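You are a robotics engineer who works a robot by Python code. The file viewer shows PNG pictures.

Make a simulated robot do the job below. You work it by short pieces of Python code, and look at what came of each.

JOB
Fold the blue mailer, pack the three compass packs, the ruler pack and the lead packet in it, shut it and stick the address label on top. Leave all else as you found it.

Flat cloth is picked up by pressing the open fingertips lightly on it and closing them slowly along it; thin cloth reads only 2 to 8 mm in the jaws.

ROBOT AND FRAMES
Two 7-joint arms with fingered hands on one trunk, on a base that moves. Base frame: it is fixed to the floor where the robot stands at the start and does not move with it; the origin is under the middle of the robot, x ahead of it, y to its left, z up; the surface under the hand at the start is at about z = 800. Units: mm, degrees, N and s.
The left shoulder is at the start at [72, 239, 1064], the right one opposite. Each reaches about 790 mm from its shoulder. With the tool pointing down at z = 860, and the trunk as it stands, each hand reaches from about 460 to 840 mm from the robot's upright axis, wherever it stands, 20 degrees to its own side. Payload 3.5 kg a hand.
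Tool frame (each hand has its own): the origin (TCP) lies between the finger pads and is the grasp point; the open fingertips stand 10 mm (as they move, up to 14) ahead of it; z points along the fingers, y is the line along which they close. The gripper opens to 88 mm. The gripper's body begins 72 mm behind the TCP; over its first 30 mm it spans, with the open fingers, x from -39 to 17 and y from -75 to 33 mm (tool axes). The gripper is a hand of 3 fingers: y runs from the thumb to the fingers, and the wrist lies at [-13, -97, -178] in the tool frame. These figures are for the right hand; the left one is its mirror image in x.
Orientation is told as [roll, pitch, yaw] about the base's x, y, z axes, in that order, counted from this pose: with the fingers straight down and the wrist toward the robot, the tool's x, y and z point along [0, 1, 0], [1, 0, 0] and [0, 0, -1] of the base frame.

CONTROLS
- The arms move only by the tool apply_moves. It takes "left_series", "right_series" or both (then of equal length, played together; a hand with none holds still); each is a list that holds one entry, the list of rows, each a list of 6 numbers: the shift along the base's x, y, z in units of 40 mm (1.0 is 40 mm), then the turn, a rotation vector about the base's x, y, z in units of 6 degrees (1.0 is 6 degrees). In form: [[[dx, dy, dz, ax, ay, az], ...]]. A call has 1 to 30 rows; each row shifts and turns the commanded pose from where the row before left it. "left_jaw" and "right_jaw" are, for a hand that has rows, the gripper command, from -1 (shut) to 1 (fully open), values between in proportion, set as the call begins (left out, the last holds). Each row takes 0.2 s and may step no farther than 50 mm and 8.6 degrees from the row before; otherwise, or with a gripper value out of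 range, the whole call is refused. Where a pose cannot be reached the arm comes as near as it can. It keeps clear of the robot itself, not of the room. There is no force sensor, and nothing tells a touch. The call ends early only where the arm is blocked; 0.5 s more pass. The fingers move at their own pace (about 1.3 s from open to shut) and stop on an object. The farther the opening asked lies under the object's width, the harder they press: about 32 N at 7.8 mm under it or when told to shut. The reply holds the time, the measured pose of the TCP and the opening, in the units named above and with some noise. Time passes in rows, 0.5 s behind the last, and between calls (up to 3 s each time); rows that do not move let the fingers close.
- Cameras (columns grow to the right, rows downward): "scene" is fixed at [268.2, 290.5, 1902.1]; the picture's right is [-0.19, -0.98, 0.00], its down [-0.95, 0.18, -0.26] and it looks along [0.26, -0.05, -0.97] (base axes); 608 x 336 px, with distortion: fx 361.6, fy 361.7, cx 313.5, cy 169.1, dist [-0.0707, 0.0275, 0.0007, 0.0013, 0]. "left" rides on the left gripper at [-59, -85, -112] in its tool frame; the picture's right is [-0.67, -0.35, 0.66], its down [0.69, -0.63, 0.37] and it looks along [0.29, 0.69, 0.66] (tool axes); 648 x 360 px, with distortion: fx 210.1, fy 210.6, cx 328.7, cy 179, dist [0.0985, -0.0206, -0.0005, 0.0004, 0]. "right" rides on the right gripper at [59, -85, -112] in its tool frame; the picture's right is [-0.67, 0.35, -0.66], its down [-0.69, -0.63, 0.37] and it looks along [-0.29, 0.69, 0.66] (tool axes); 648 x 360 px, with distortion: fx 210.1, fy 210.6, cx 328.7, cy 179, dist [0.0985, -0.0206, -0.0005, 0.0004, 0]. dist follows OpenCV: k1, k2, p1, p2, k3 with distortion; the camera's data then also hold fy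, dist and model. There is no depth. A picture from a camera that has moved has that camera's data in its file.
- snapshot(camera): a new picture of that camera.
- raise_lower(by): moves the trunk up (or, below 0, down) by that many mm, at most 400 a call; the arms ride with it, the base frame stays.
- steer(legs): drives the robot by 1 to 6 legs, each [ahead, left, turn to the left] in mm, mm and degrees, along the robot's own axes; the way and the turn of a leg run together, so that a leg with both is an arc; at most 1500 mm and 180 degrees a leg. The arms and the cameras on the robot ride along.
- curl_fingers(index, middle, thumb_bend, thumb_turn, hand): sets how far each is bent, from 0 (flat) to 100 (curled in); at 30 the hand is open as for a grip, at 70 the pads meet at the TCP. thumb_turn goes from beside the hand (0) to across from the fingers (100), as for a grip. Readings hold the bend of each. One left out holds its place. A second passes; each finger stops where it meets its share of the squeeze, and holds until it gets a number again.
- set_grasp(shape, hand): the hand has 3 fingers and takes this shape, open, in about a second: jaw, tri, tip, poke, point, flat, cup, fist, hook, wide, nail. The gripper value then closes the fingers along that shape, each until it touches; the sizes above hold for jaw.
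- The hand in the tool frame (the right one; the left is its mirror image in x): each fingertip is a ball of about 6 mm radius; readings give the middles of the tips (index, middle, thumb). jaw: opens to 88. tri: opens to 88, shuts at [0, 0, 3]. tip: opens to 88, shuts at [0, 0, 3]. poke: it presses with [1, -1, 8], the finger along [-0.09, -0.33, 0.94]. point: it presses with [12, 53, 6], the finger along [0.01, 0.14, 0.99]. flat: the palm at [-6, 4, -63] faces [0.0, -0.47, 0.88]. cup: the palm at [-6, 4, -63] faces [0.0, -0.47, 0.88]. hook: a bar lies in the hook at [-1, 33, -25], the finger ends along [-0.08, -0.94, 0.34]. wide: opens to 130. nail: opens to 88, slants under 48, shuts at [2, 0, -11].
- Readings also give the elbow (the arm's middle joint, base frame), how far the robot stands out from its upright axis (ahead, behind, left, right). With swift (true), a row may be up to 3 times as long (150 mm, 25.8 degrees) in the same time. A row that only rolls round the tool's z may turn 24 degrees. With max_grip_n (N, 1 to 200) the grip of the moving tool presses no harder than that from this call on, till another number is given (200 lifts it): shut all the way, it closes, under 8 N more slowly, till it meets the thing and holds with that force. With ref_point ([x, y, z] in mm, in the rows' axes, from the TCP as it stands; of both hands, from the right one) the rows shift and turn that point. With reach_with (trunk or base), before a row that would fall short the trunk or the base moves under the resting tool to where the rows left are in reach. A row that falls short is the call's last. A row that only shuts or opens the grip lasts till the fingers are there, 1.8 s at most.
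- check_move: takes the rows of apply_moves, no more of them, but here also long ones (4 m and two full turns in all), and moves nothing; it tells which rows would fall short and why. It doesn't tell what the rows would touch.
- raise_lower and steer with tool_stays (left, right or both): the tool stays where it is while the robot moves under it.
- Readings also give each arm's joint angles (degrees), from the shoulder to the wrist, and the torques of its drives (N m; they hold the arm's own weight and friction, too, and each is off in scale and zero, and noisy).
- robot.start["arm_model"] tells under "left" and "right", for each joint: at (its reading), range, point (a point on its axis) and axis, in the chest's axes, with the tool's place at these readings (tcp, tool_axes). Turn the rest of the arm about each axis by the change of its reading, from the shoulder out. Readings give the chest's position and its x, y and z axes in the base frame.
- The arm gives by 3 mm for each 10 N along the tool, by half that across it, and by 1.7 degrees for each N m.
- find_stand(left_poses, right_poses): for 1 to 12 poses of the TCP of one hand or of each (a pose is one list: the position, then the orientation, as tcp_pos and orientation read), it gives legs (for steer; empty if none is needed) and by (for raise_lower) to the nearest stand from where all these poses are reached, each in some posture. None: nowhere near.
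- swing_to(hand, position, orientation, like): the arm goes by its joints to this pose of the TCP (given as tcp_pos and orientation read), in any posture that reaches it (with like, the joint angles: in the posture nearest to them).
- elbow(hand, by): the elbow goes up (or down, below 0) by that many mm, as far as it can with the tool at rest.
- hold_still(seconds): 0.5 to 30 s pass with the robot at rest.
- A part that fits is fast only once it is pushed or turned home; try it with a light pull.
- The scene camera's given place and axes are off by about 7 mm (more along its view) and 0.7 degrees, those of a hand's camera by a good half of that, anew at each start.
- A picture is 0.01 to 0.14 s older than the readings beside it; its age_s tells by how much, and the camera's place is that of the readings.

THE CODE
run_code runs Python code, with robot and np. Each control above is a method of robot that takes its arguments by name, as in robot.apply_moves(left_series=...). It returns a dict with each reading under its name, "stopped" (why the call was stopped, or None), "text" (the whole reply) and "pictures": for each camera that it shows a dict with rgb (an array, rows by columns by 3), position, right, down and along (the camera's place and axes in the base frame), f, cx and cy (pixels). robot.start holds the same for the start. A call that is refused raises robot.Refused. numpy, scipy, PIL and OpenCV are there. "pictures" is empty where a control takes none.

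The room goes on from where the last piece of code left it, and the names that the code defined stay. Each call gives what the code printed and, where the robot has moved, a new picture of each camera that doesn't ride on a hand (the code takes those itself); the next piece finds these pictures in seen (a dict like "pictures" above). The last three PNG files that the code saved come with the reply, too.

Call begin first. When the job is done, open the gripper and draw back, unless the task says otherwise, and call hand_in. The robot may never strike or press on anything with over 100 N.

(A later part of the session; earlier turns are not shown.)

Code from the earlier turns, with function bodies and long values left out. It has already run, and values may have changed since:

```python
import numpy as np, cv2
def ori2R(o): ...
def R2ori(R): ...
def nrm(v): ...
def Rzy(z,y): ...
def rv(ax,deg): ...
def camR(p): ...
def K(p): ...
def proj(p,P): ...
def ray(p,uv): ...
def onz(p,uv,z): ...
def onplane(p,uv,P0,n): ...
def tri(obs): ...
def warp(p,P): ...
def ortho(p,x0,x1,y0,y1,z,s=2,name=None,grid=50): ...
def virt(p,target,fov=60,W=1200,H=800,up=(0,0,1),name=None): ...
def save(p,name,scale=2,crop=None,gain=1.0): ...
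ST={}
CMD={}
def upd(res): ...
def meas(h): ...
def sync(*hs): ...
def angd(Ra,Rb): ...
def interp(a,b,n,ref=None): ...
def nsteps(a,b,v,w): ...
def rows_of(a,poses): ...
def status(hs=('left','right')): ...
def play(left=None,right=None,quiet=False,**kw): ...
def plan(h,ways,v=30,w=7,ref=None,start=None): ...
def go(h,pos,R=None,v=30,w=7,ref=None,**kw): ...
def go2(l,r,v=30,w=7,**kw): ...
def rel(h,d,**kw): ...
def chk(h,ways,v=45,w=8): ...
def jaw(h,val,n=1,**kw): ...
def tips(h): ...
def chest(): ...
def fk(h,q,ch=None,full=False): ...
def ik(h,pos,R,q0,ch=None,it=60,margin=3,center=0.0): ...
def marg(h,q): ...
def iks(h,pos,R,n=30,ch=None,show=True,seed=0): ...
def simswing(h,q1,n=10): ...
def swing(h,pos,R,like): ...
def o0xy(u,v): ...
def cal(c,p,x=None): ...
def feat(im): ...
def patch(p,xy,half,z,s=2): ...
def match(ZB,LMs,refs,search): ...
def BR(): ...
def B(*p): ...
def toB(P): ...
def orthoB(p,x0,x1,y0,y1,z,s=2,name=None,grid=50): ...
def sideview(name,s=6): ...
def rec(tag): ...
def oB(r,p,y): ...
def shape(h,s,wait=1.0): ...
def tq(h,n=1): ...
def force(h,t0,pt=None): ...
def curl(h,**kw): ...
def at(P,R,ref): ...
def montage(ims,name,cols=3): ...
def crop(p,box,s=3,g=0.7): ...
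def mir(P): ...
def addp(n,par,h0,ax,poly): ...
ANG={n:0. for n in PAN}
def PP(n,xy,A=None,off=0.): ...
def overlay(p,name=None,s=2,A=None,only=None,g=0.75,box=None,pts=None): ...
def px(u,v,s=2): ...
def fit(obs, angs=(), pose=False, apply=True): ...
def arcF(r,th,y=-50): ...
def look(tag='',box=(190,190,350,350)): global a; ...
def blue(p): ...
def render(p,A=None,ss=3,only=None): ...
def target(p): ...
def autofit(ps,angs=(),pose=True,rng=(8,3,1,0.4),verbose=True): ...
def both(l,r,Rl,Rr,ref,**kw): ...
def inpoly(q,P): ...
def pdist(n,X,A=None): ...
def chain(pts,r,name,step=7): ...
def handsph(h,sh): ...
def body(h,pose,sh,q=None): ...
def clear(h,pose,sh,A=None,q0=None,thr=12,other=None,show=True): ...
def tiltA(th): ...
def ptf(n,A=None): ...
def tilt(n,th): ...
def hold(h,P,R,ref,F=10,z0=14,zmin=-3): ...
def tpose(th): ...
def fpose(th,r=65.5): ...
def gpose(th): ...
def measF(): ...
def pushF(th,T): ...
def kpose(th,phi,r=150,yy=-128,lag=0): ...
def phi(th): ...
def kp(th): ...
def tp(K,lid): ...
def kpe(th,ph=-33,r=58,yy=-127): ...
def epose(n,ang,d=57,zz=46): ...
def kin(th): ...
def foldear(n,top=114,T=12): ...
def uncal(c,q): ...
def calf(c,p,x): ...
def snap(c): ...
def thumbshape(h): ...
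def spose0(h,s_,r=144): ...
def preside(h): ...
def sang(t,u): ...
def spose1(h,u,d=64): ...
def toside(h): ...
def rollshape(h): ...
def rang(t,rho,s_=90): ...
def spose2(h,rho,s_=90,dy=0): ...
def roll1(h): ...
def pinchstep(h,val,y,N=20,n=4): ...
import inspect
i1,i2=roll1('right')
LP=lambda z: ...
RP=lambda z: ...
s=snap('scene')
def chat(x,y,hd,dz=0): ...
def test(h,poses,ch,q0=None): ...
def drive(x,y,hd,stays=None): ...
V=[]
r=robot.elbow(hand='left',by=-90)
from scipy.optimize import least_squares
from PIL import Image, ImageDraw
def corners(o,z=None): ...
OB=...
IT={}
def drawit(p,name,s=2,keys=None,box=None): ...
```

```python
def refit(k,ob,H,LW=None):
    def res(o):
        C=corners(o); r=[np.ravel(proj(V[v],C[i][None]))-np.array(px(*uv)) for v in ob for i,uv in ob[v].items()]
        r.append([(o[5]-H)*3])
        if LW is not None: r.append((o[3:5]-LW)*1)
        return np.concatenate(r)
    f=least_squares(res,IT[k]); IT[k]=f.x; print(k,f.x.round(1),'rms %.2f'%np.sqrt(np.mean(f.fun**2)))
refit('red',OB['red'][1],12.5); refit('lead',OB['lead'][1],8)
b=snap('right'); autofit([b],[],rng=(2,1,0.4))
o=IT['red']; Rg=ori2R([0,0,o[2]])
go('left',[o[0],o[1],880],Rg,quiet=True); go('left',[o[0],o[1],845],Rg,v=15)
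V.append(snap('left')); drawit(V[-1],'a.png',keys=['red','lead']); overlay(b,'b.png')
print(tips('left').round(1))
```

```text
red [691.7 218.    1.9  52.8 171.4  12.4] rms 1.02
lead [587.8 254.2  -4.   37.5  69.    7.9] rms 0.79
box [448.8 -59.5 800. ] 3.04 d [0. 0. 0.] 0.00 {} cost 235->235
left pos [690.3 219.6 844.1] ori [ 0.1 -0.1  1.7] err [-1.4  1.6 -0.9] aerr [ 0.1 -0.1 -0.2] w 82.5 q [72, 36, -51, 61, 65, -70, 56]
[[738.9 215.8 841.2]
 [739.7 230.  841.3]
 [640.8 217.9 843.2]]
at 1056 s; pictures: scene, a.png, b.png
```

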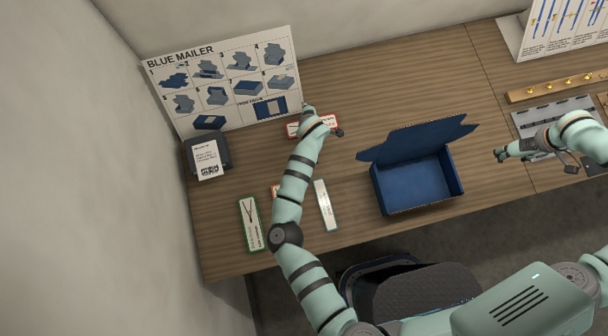

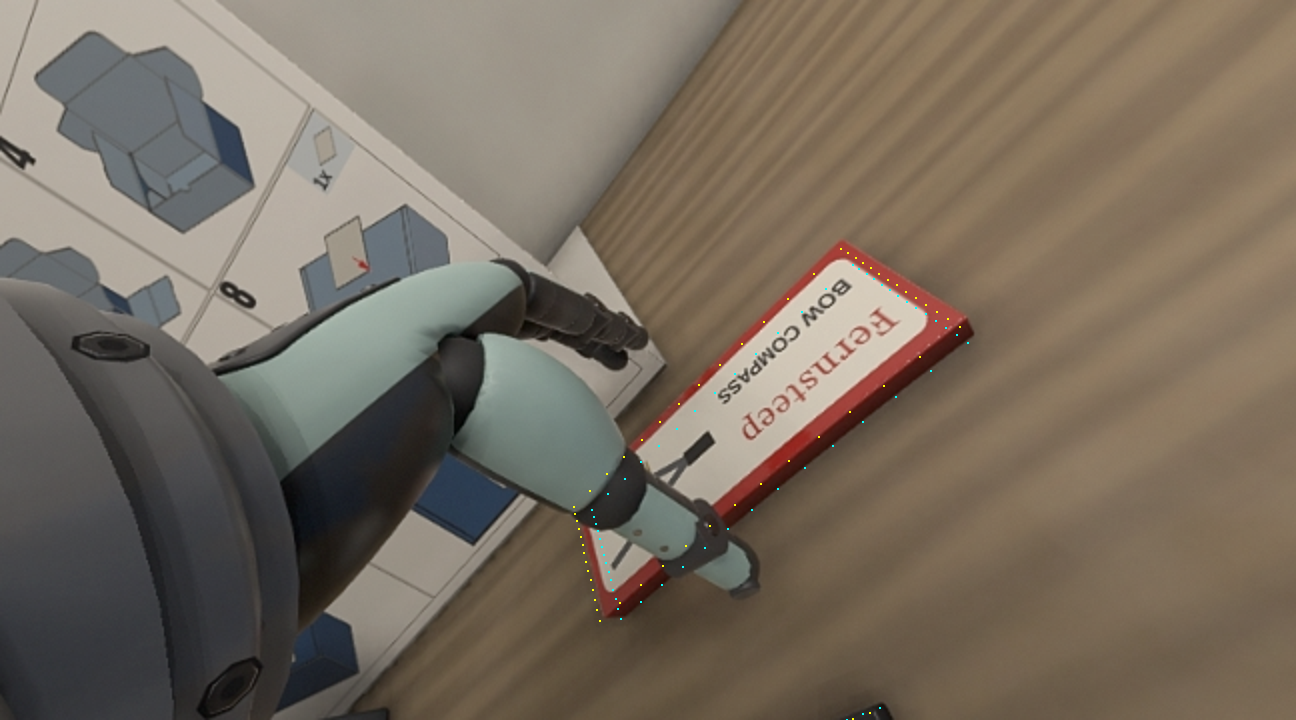

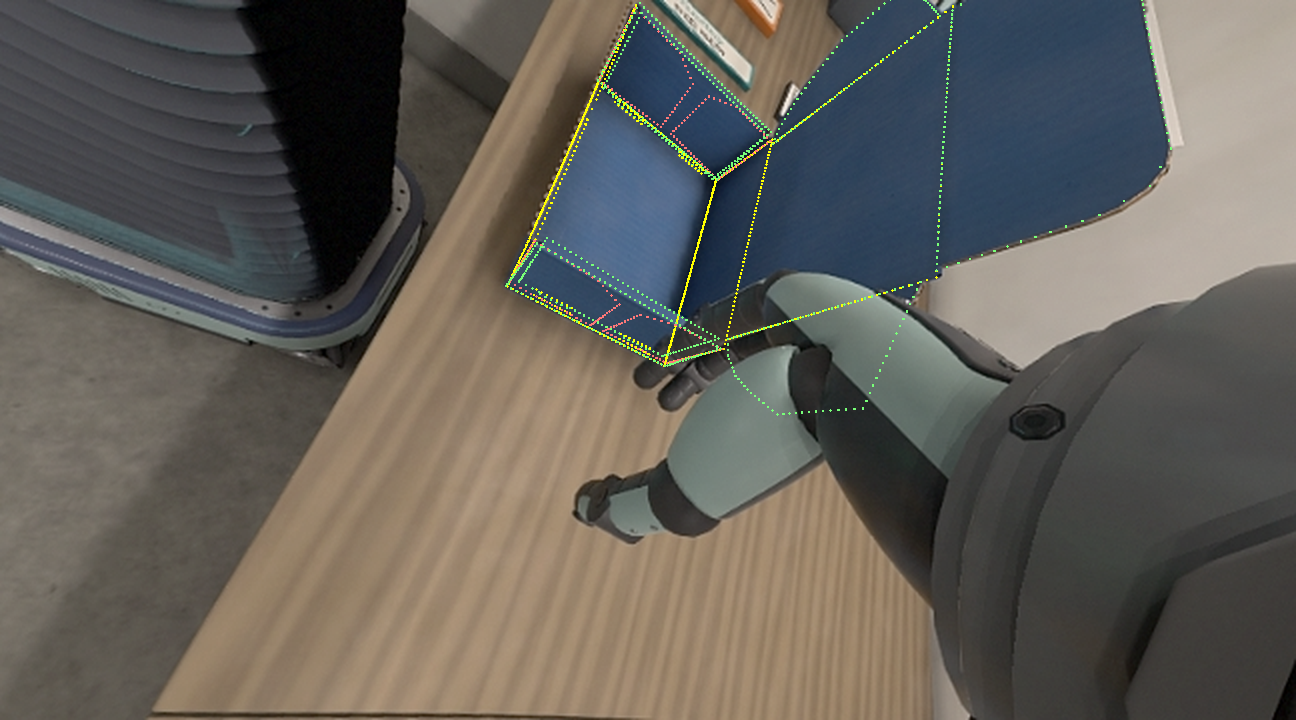

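```python
OB['red'][1][4]={0:(842,240),2:(965,315),3:(604,613)}
refit('red',OB['red'][1],12.5,LW=np.array([55.5,171]))
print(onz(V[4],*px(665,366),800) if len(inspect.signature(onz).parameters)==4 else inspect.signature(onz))
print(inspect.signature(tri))
```

```text
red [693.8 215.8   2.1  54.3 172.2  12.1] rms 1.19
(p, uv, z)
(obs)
at 1056 s; pictures: none, as the robot has not moved
```

```python
bd=np.ravel(onz(V[4],px(665,366),800)); print('board corner',bd)
assert bd[0]>765
def pick(k,yaw,op,zg,N=15,dz=0):
    o=IT[k]; Rg=ori2R([0,0,yaw]); j=op/44.-1
    go('left',[o[0],o[1],835],Rg,v=15,quiet=True,left_jaw=j); jaw('left',j,n=3,quiet=True)
    t=tq('left')
    e=np.array(ST['left_tcp_pos'])-CMD['left'][0]; e[2]=0
    go('left',np.array([o[0],o[1],800+zg])-0.7*e,Rg,v=6); print('F',force('left',t),tips('left').round(1).tolist())
    play(left=[CMD['left']]*7,left_jaw=-1,max_grip_n=N); print(tips('left').round(1).tolist(),ST['left_bend'])
    i1=snap('left')
    go('left',CMD['left'][0]+[0,0,30],v=8,quiet=True); print('w',ST['left_grip_width'],'F',force('left',t))
    return i1,snap('left')
i1,i2=pick('red',2.1,72,12.5)
drawit(i1,'a.png',keys=['red']); save(i2,'b.png')
```

```text
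board corner [753.8 228.8 800. ]
Traceback (most recent call last):
  File "code107", line 2, in <module>
    assert bd[0]>765
           ^^^^^^^^^
AssertionError
at 1056 s; pictures: none, as the robot has not moved
```

```python
def pick(k,yaw,op,zg,N=15,z0=835):
    o=IT[k]; Rg=ori2R([0,0,yaw]); j=op/44.-1
    jaw('left',j,n=3,quiet=True)
    go('left',[o[0],o[1],z0],Rg,v=15,quiet=True)
    t=tq('left')
    e=np.array(ST['left_tcp_pos'])-CMD['left'][0]; e[2]=0
    go('left',np.array([o[0],o[1],800+zg])-0.7*e,Rg,v=6); print('F',force('left',t),tips('left').round(1).tolist())
    play(left=[CMD['left']]*7,left_jaw=-1,max_grip_n=N); print(tips('left').round(1).tolist(),ST['left_bend'])
    i1=snap('left')
    go('left',CMD['left'][0]+[0,0,30],v=8,quiet=True); print('w',ST['left_grip_width'],'F',force('left',t))
    return i1,snap('left')
i1,i2=pick('red',2.1,68,12.5)
drawit(i1,'a.png',keys=['red']); save(i2,'b.png')
```

```text
left pos [695.1 217.1 811.1] ori [ 0.  -0.1  1.7] err [ 0.6  1.3 -1.4] aerr [ 0.  -0.1 -0.4] w 68.4 q [70, 33, -52, 55, 62, -64, 54]
F [ 0.6 -0.  -0.3] [[736.2, 213.3, 808.3], [734.3, 227.5, 807.4], [653.9, 215.8, 807.3]]
left pos [694.7 216.9 811.2] ori [-0.1 -0.2  1.8] err [ 0.2  1.1 -1.3] aerr [-0.1 -0.2 -0.3] w 49.3 q [70, 33, -52, 56, 62, -64, 54]
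[[723.6, 213.1, 807.6], [723.5, 226.8, 808.0], [662.0, 215.7, 807.9]] [49.0, 49.0, 47.0, 99.0]
w 49.3 F [ 1.1 -0.2 -0.9]
at 1064 s; pictures: scene, a.png, b.png
```

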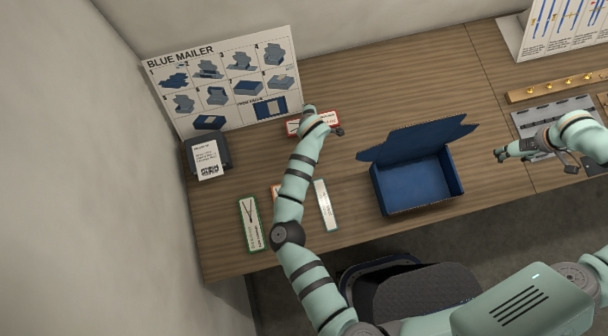

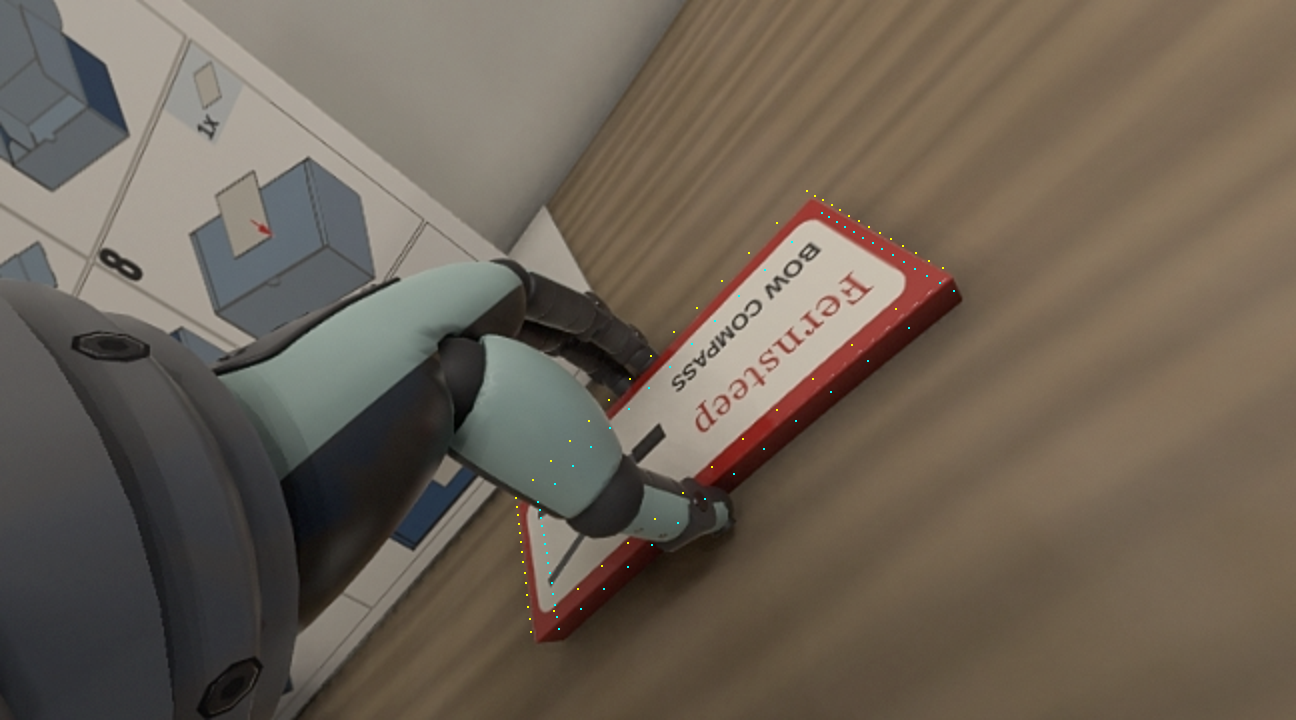

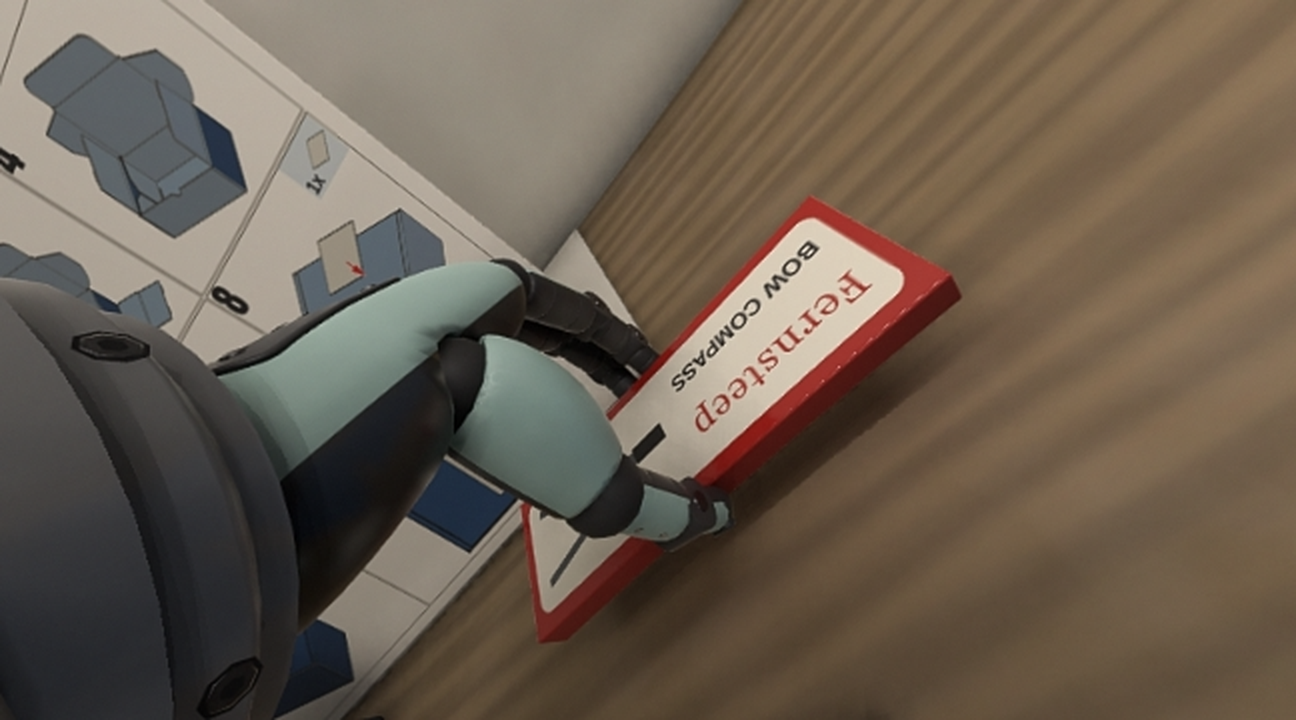

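```python
for z in (135,60,14): clear('left',(B(3,0,z),oB(0,0,0)),'jaw',thr=20,q0=[59,7,-62,93,54,-118,118])
oth=body('right',CMD['right'],'j35',ST['right_joint angles']); clear('left',(B(3,0,135),oB(0,0,0)),'jaw',thr=60,other=oth[:2],q0=[59,7,-62,93,54,-118,118])
go('left',[660,217,900],quiet=True,v=20)
go('left',B(0,275,135),oB(0,0,0),v=25)
go('left',B(3,0,135),oB(0,0,0),v=25)
a=snap('left'); b=snap('right'); overlay(a,'a.png'); overlay(b,'b.png')
```

```text
l ik 0 marg 23 [80, 14, -59, 105, 88, -141, 140] {}
l ik 0 marg 29 [62, 8, -56, 102, 64, -135, 125] {}
l ik 0 marg 31 [59, 8, -60, 98, 54, -124, 119] {'thumb-base': 3, 'index-base': 3, 'middle-base': 2, 'index-K': 18, 'middle-K': 17, 'thumb-table': 5, 'index-table': 5, 'middle-table': 4}
l ik 0 marg 23 [80, 14, -59, 105, 88, -141, 140] {'thumb-F': 55, 'index-K': 54, 'middle-K': 52, 'index-lid': 25, 'palm-lid': 54, 'middle-lid': 24, 'middle-T': 59}
left pos [431.8 215.2 935.9] ori [-0.2  0.   2.8] err [-2.4  0.1  0.9] aerr [-0.2 -0.  -0.2] w 49.3 q [60, 70, -46, 137, 83, -105, 108]
left pos [451.1 -58.6 934.9] ori [ 0.  -0.1  2.9] err [-0.7  0.7 -0.1] aerr [ 0.  -0.1 -0.1] w 50.6 q [89, 20, -68, 106, 90, -128, 141]
at 1070 s; pictures: scene, a.png, b.png
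```

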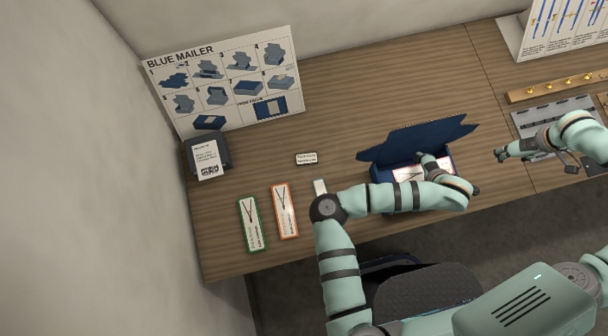

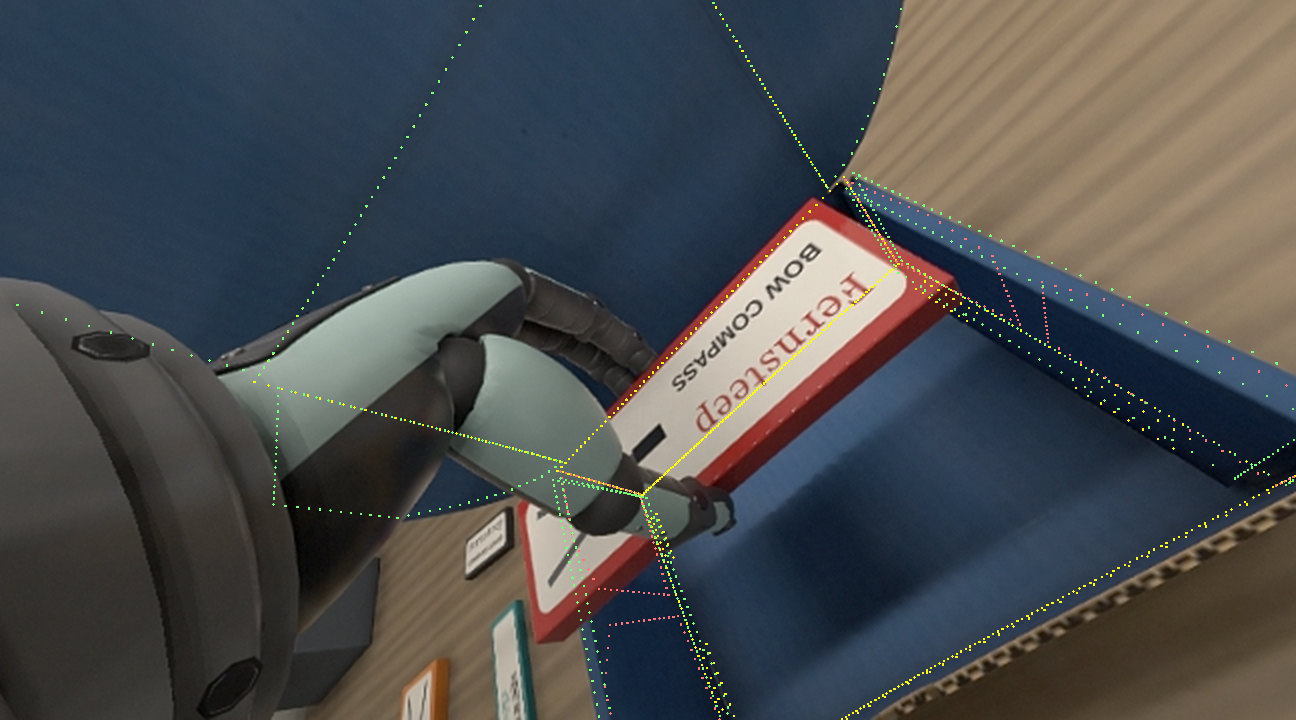

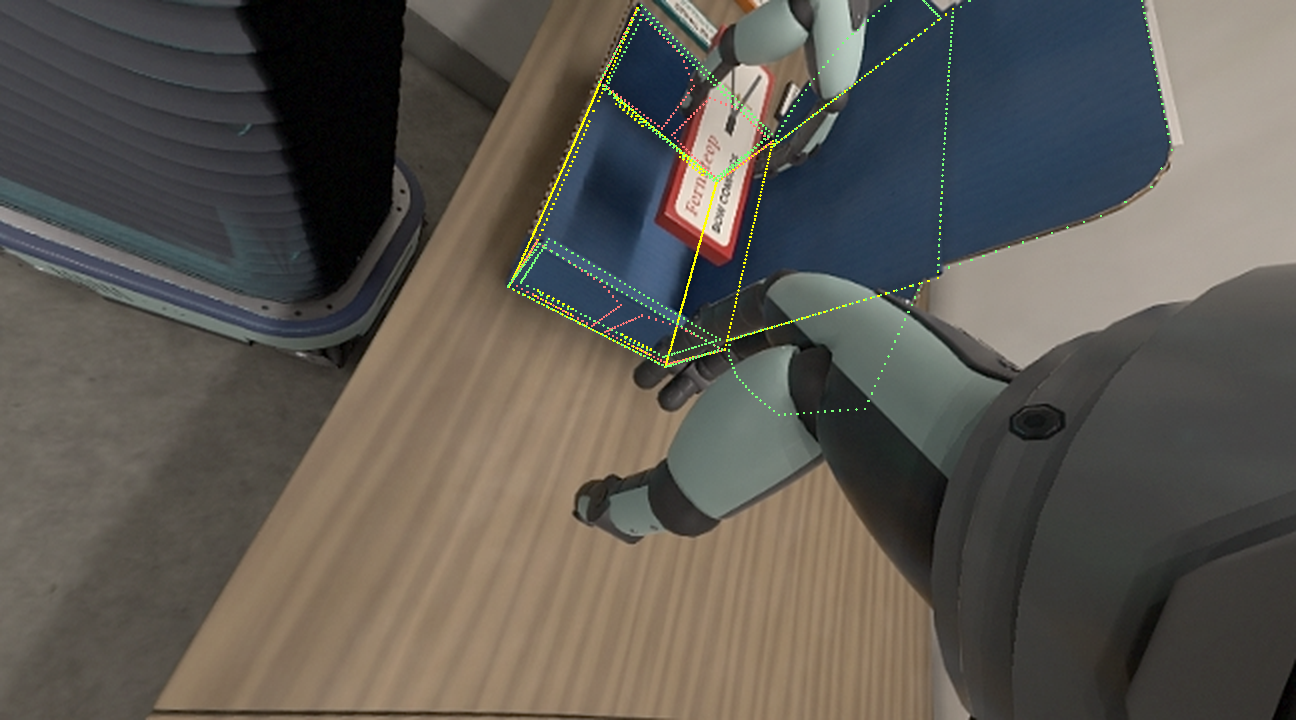

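```python
ANG['F']=86
def place(z,op,x=6,y=0):
    go('left',B(x,y,z+14),oB(0,0,0),v=15,quiet=True); t=tq('left')
    go('left',B(x,y,z+3),oB(0,0,0),v=4,quiet=True)
    for zz in np.arange(z+1.5,z-3.1,-1.5):
        go('left',B(x,y,zz),oB(0,0,0),v=2,quiet=True); f=force('left',t); print(zz,toB(np.array(ST['left_tcp_pos'])).round(1),f)
        if f[2]>3 or toB(np.array(ST['left_tcp_pos']))[2]<z-0.7: break
    i1=snap('left')
    jaw('left',op/44.-1,n=5,quiet=True)
    go('left',B(x,y,z+25),oB(0,0,0),v=8,quiet=True); go('left',B(0,y,135),oB(0,0,0),v=25)
    return i1,snap('left')
i1,i2=place(11.2+1.7,66)
b=snap('right'); overlay(i1,'a.png'); overlay(i2,'b.png'); overlay(b,'c.png')
```

```text
14.399999999999999 [ 5.7  0.2 14.8] [-0.1 -0.3  0.3]
12.899999999999999 [ 5.2  0.7 15. ] [ 0.1 -1.1  2.8]
11.399999999999999 [ 4.7  0.5 14.6] [-0.  -1.   7.3]
left pos [448.6 -58.5 934.9] ori [-0.2 -0.1  2.9] err [-0.2  1.  -0.1] aerr [-0.2 -0.1 -0.1] w 66.2 q [88, 19, -67, 106, 90, -130, 142]
at 1080 s; pictures: scene, a.png, b.png, c.png
```

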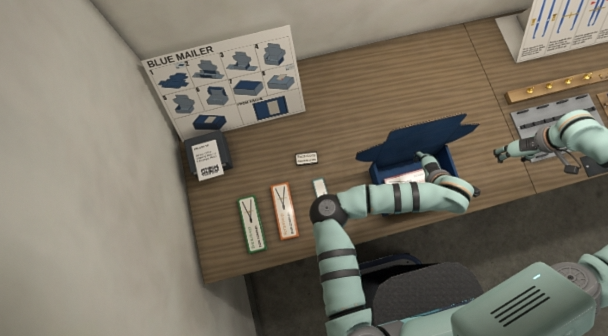

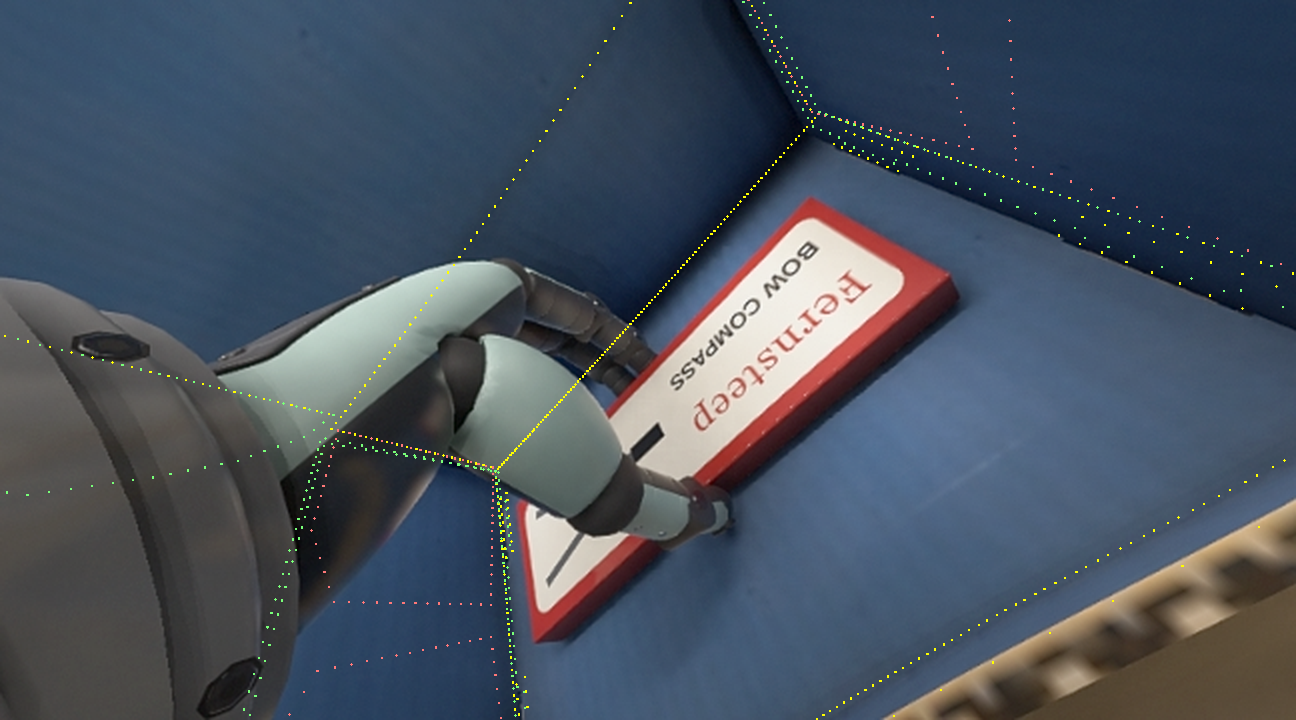

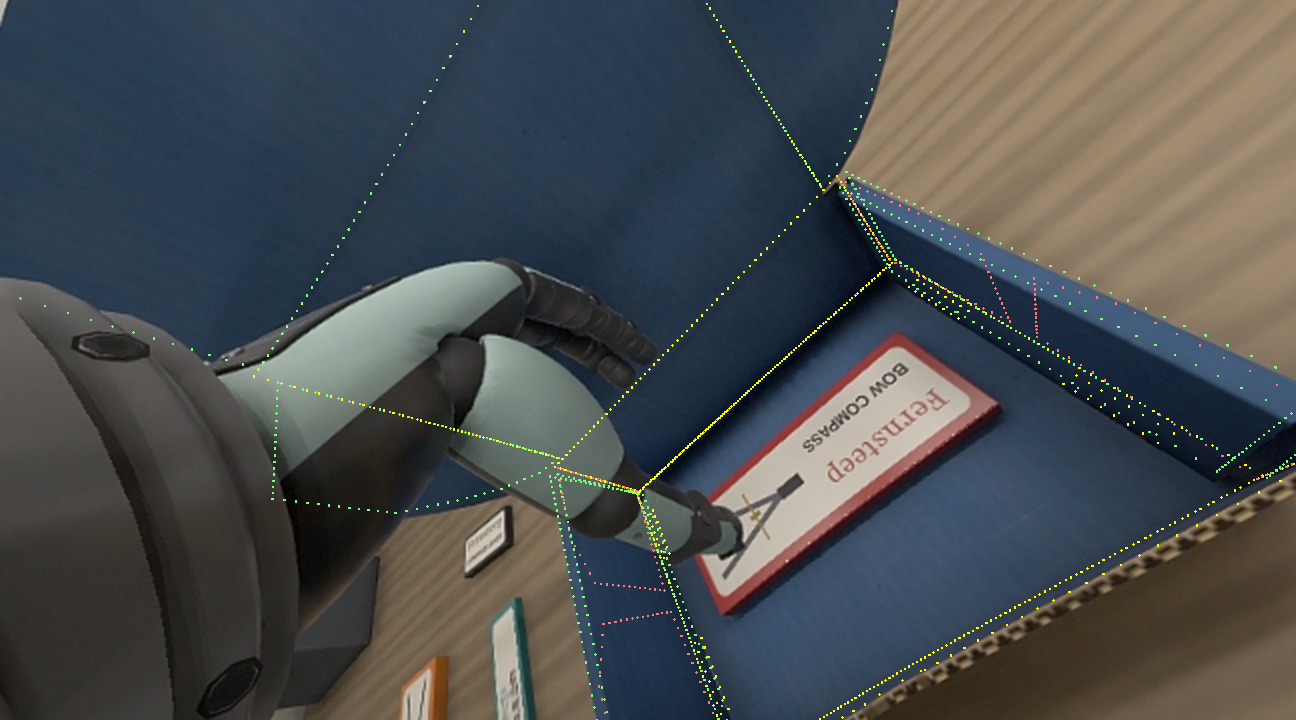

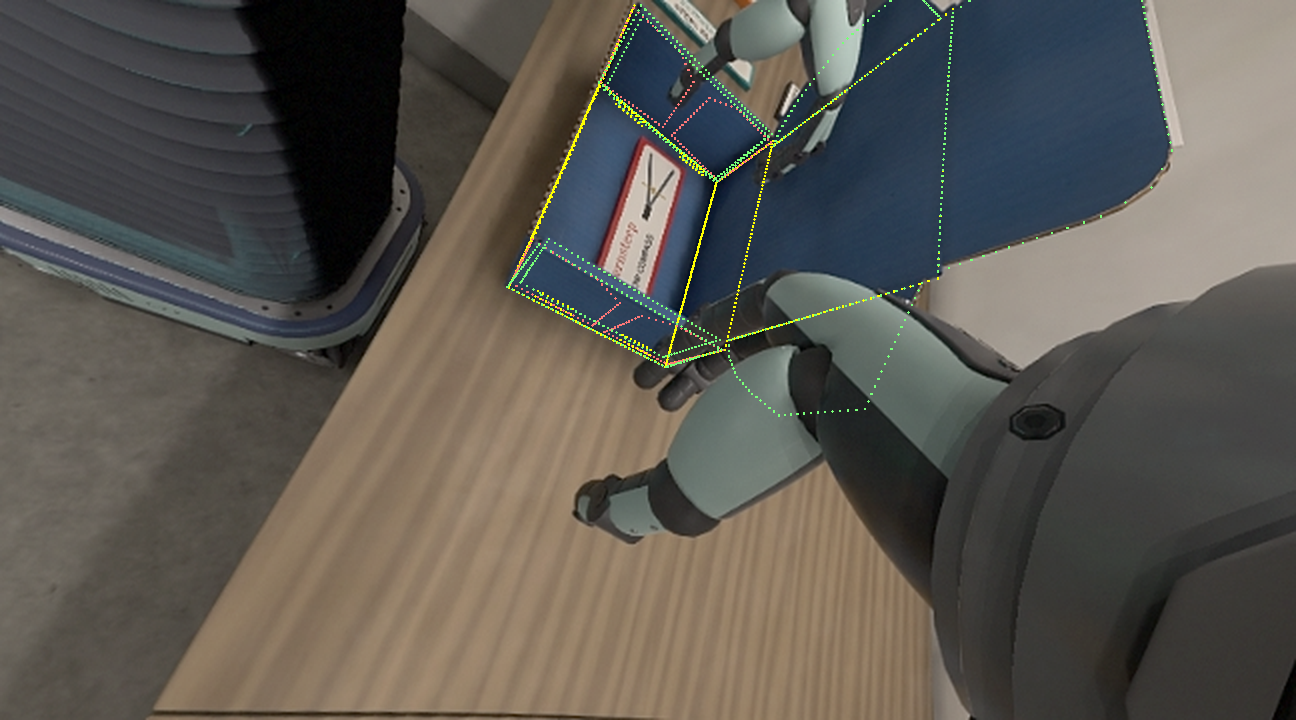

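```python
def over(k,yaw,z=850):
    o=IT[k]
    go('left',B(0,240,135),oB(0,0,-20 if yaw<-40 else 0),quiet=True)
    go('left',[o[0],o[1],890],ori2R([0,0,yaw]),quiet=True); go('left',[o[0],o[1],z],ori2R([0,0,yaw]),v=15)
    print(ST['left_elbow'],ST['stands out']); V.append(snap('left')); drawit(V[-1],'a.png',keys=[k]); return len(V)-1
iv=over('orange',IT['orange'][2]-90); print(iv)
```

```text
left pos [434.5 353.3 850.8] ori [ -0.2  -0.1 -88.5] err [-0.1  1.3  0.8] aerr [-0.1  0.2 -0.1] w 66.2 q [36, 70, -26, 91, 138, -95, -46]
[159.9, 506.3, 1035.0] [534.0, 260.0, 572.0, 592.0]
5
at 1086 s; pictures: scene, a.png
```

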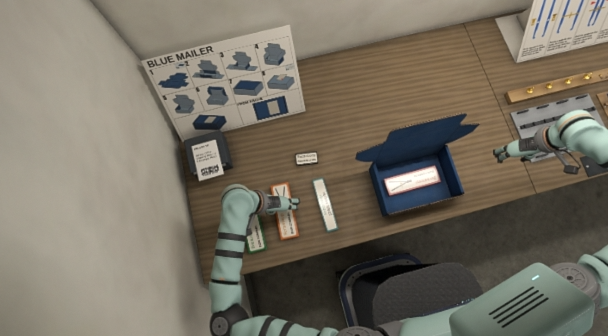

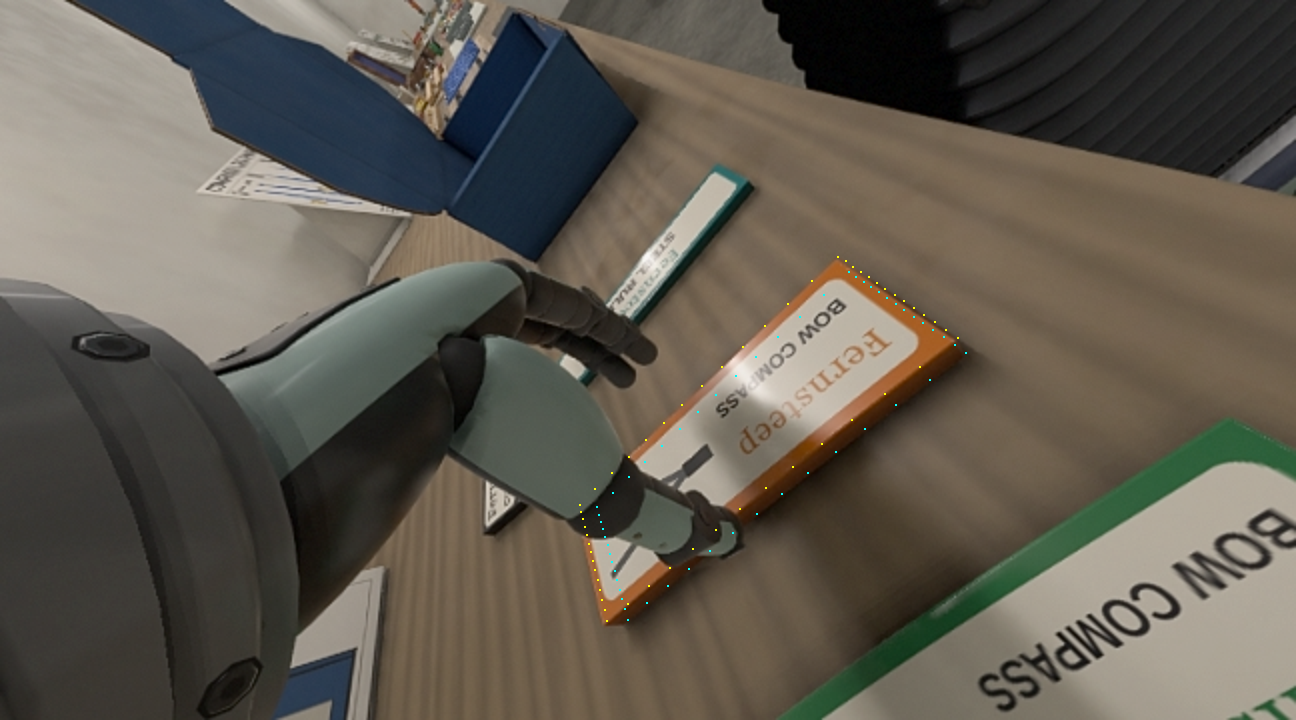

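```python
i1,i2=pick('orange',IT['orange'][2]-90,70,12.5)
assert ST['left_grip_width']>44
def carry():
    p=CMD['left'][0].copy(); p[2]=900
    go('left',p,quiet=True,v=15)
    go('left',B(0,275,140),oB(0,0,0),v=20,w=5,quiet=True)
    go('left',B(3,0,140),oB(0,0,0),v=25)
    return snap('left')
a=carry(); save(i2,'a.png'); overlay(a,'b.png')
```

```text
left pos [436.  352.8 812.5] ori [ -0.2  -0.1 -88.5] err [1.1 1.  0. ] aerr [-0.1  0.2 -0.1] w 70.0 q [35, 66, -27, 88, 134, -93, -50]
F [0.6 0.1 0.5] [[432.0, 312.1, 809.6], [445.7, 312.0, 809.2], [435.0, 395.1, 809.5]]
left pos [435.8 353.  812.7] ori [ -0.2  -0.1 -88.5] err [0.9 1.2 0.2] aerr [-0.1  0.2 -0.1] w 49.4 q [35, 66, -27, 88, 134, -93, -50]
[[431.8, 323.9, 809.8], [446.6, 323.6, 810.4], [435.5, 386.4, 809.3]] [49.0, 48.0, 47.0, 100.0]
w 49.4 F [ 1.4 -0.2 -0.9]
left pos [453.2 -57.4 939.9] ori [-0.2 -0.3  2.9] err [ 1.4  1.9 -0.1] aerr [-0.2 -0.3 -0.1] w 49.1 q [89, 19, -67, 106, 90, -129, 141]
at 1102 s; pictures: scene, a.png, b.png
```

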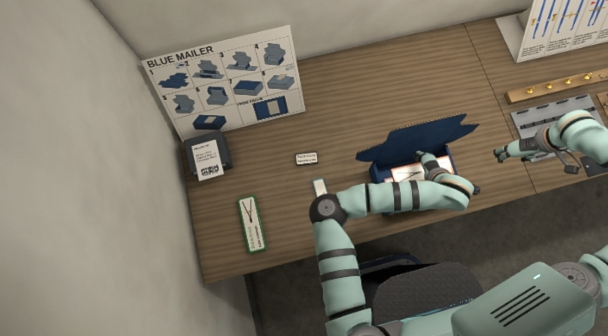

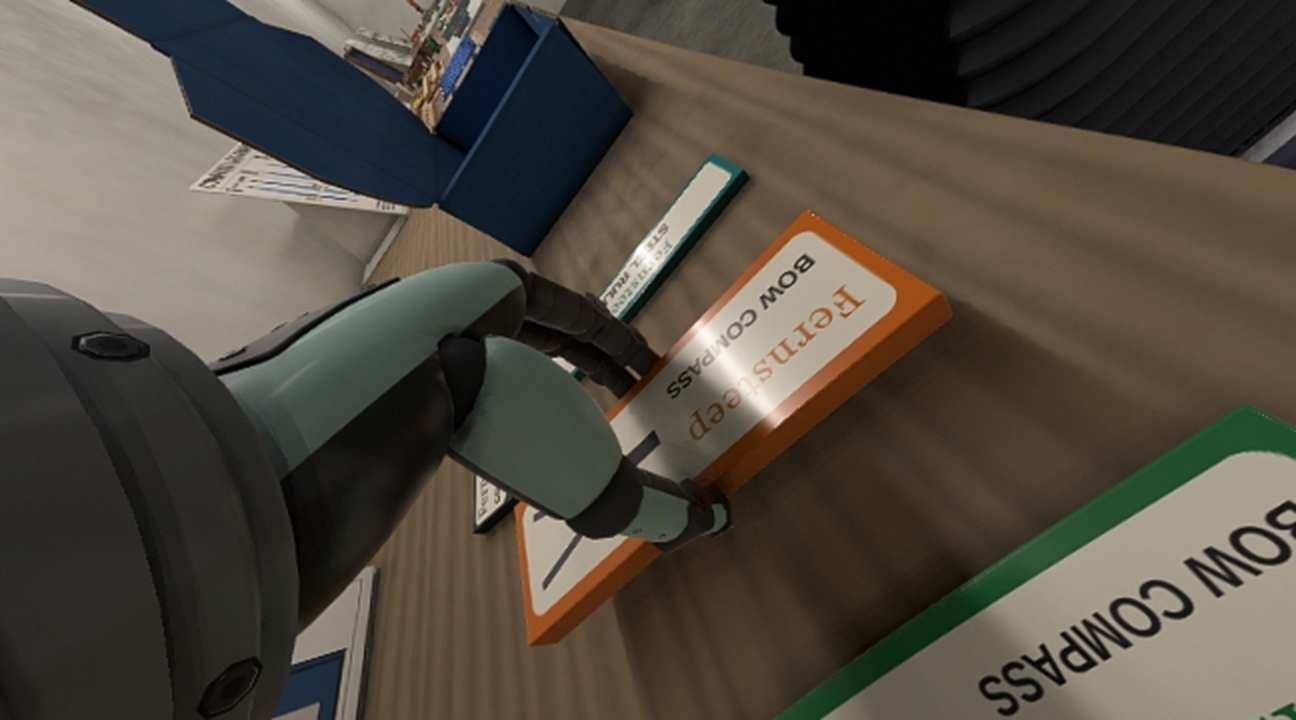

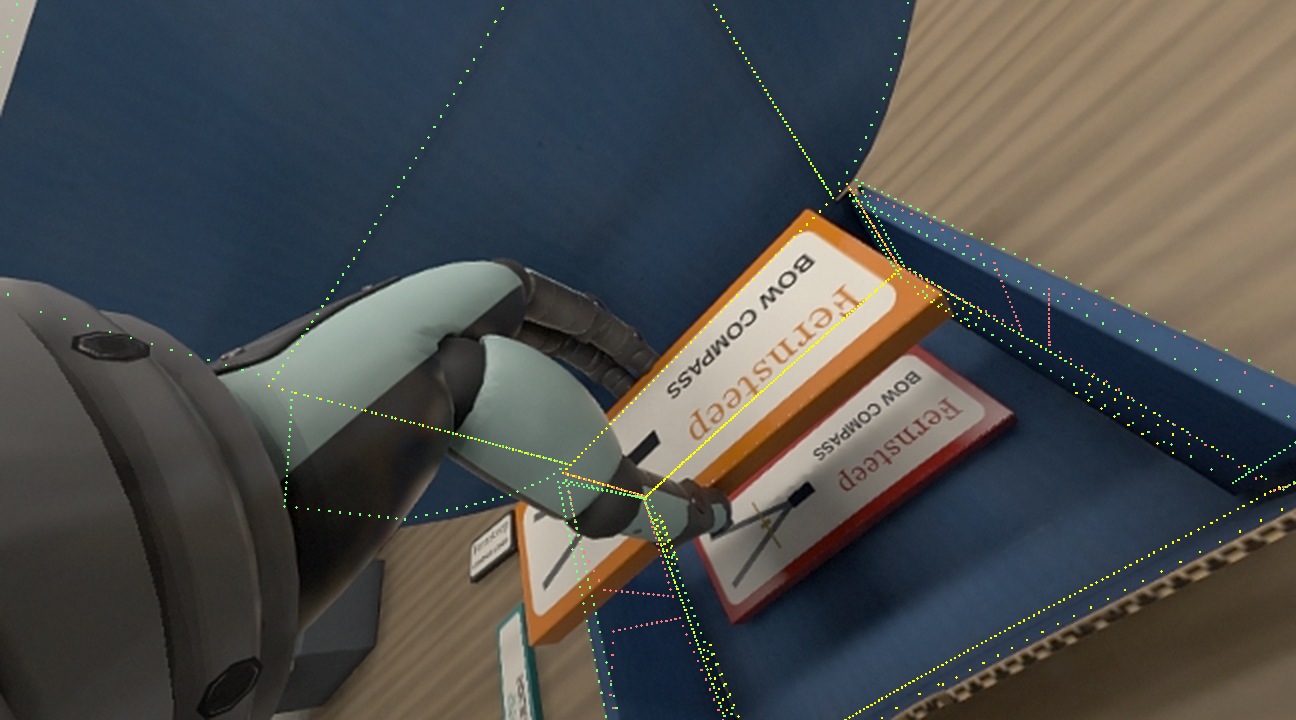

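```python
def place(z,op,x=6,y=0):
    go('left',B(x,y,z+14),oB(0,0,0),v=15,quiet=True); t=tq('left')
    go('left',B(x,y,z+5),oB(0,0,0),v=4,quiet=True)
    for zz in np.arange(z+3,z-6.1,-1.5):
        go('left',B(x,y,zz),oB(0,0,0),v=2,quiet=True); f=force('left',t); print(round(zz,1),toB(np.array(ST['left_tcp_pos'])).round(1),f)
        if f[2]>2.2: break
    i1=snap('left')
    jaw('left',op/44.-1,n=5,quiet=True)
    go('left',B(x,y,z+25),oB(0,0,0),v=8,quiet=True); go('left',B(0,y,140),oB(0,0,0),v=25)
    return i1,snap('left')
i1,i2=place(29.3,68,y=-2)
save(i2,'b.png'); save(snap('right'),'c.png')
iv=over('green',IT['green'][2]-90)
```

```text
32.3 [ 6.3 -2.6 31.6] [ 0.9 -0.2 -0.9]
30.8 [ 7.7 -1.2 29.2] [ 0.5 -0.2  0. ]
29.3 [ 7.4 -2.  30.1] [ 0.6 -0.2 -0.2]
27.8 [ 6.7 -2.1 28.5] [0.1 0.1 2.7]
left pos [448.6 -62.7 940.6] ori [-0.2 -0.3  2.9] err [-0.3 -1.2  0.6] aerr [-0.2 -0.3 -0.1] w 67.4 q [89, 19, -67, 106, 91, -130, 142]
left pos [413.2 458.  848.3] ori [  0.    0.2 -86.2] err [ 0.9 -0.2 -1.7] aerr [ 0.2  0.  -0.2] w 67.4 q [29, 73, -17, 78, 146, -107, -56]
[133.7, 517.6, 1044.8] [514.0, 260.0, 597.0, 592.0]
at 1118 s; pictures: scene, b.png, c.png, a.png
```

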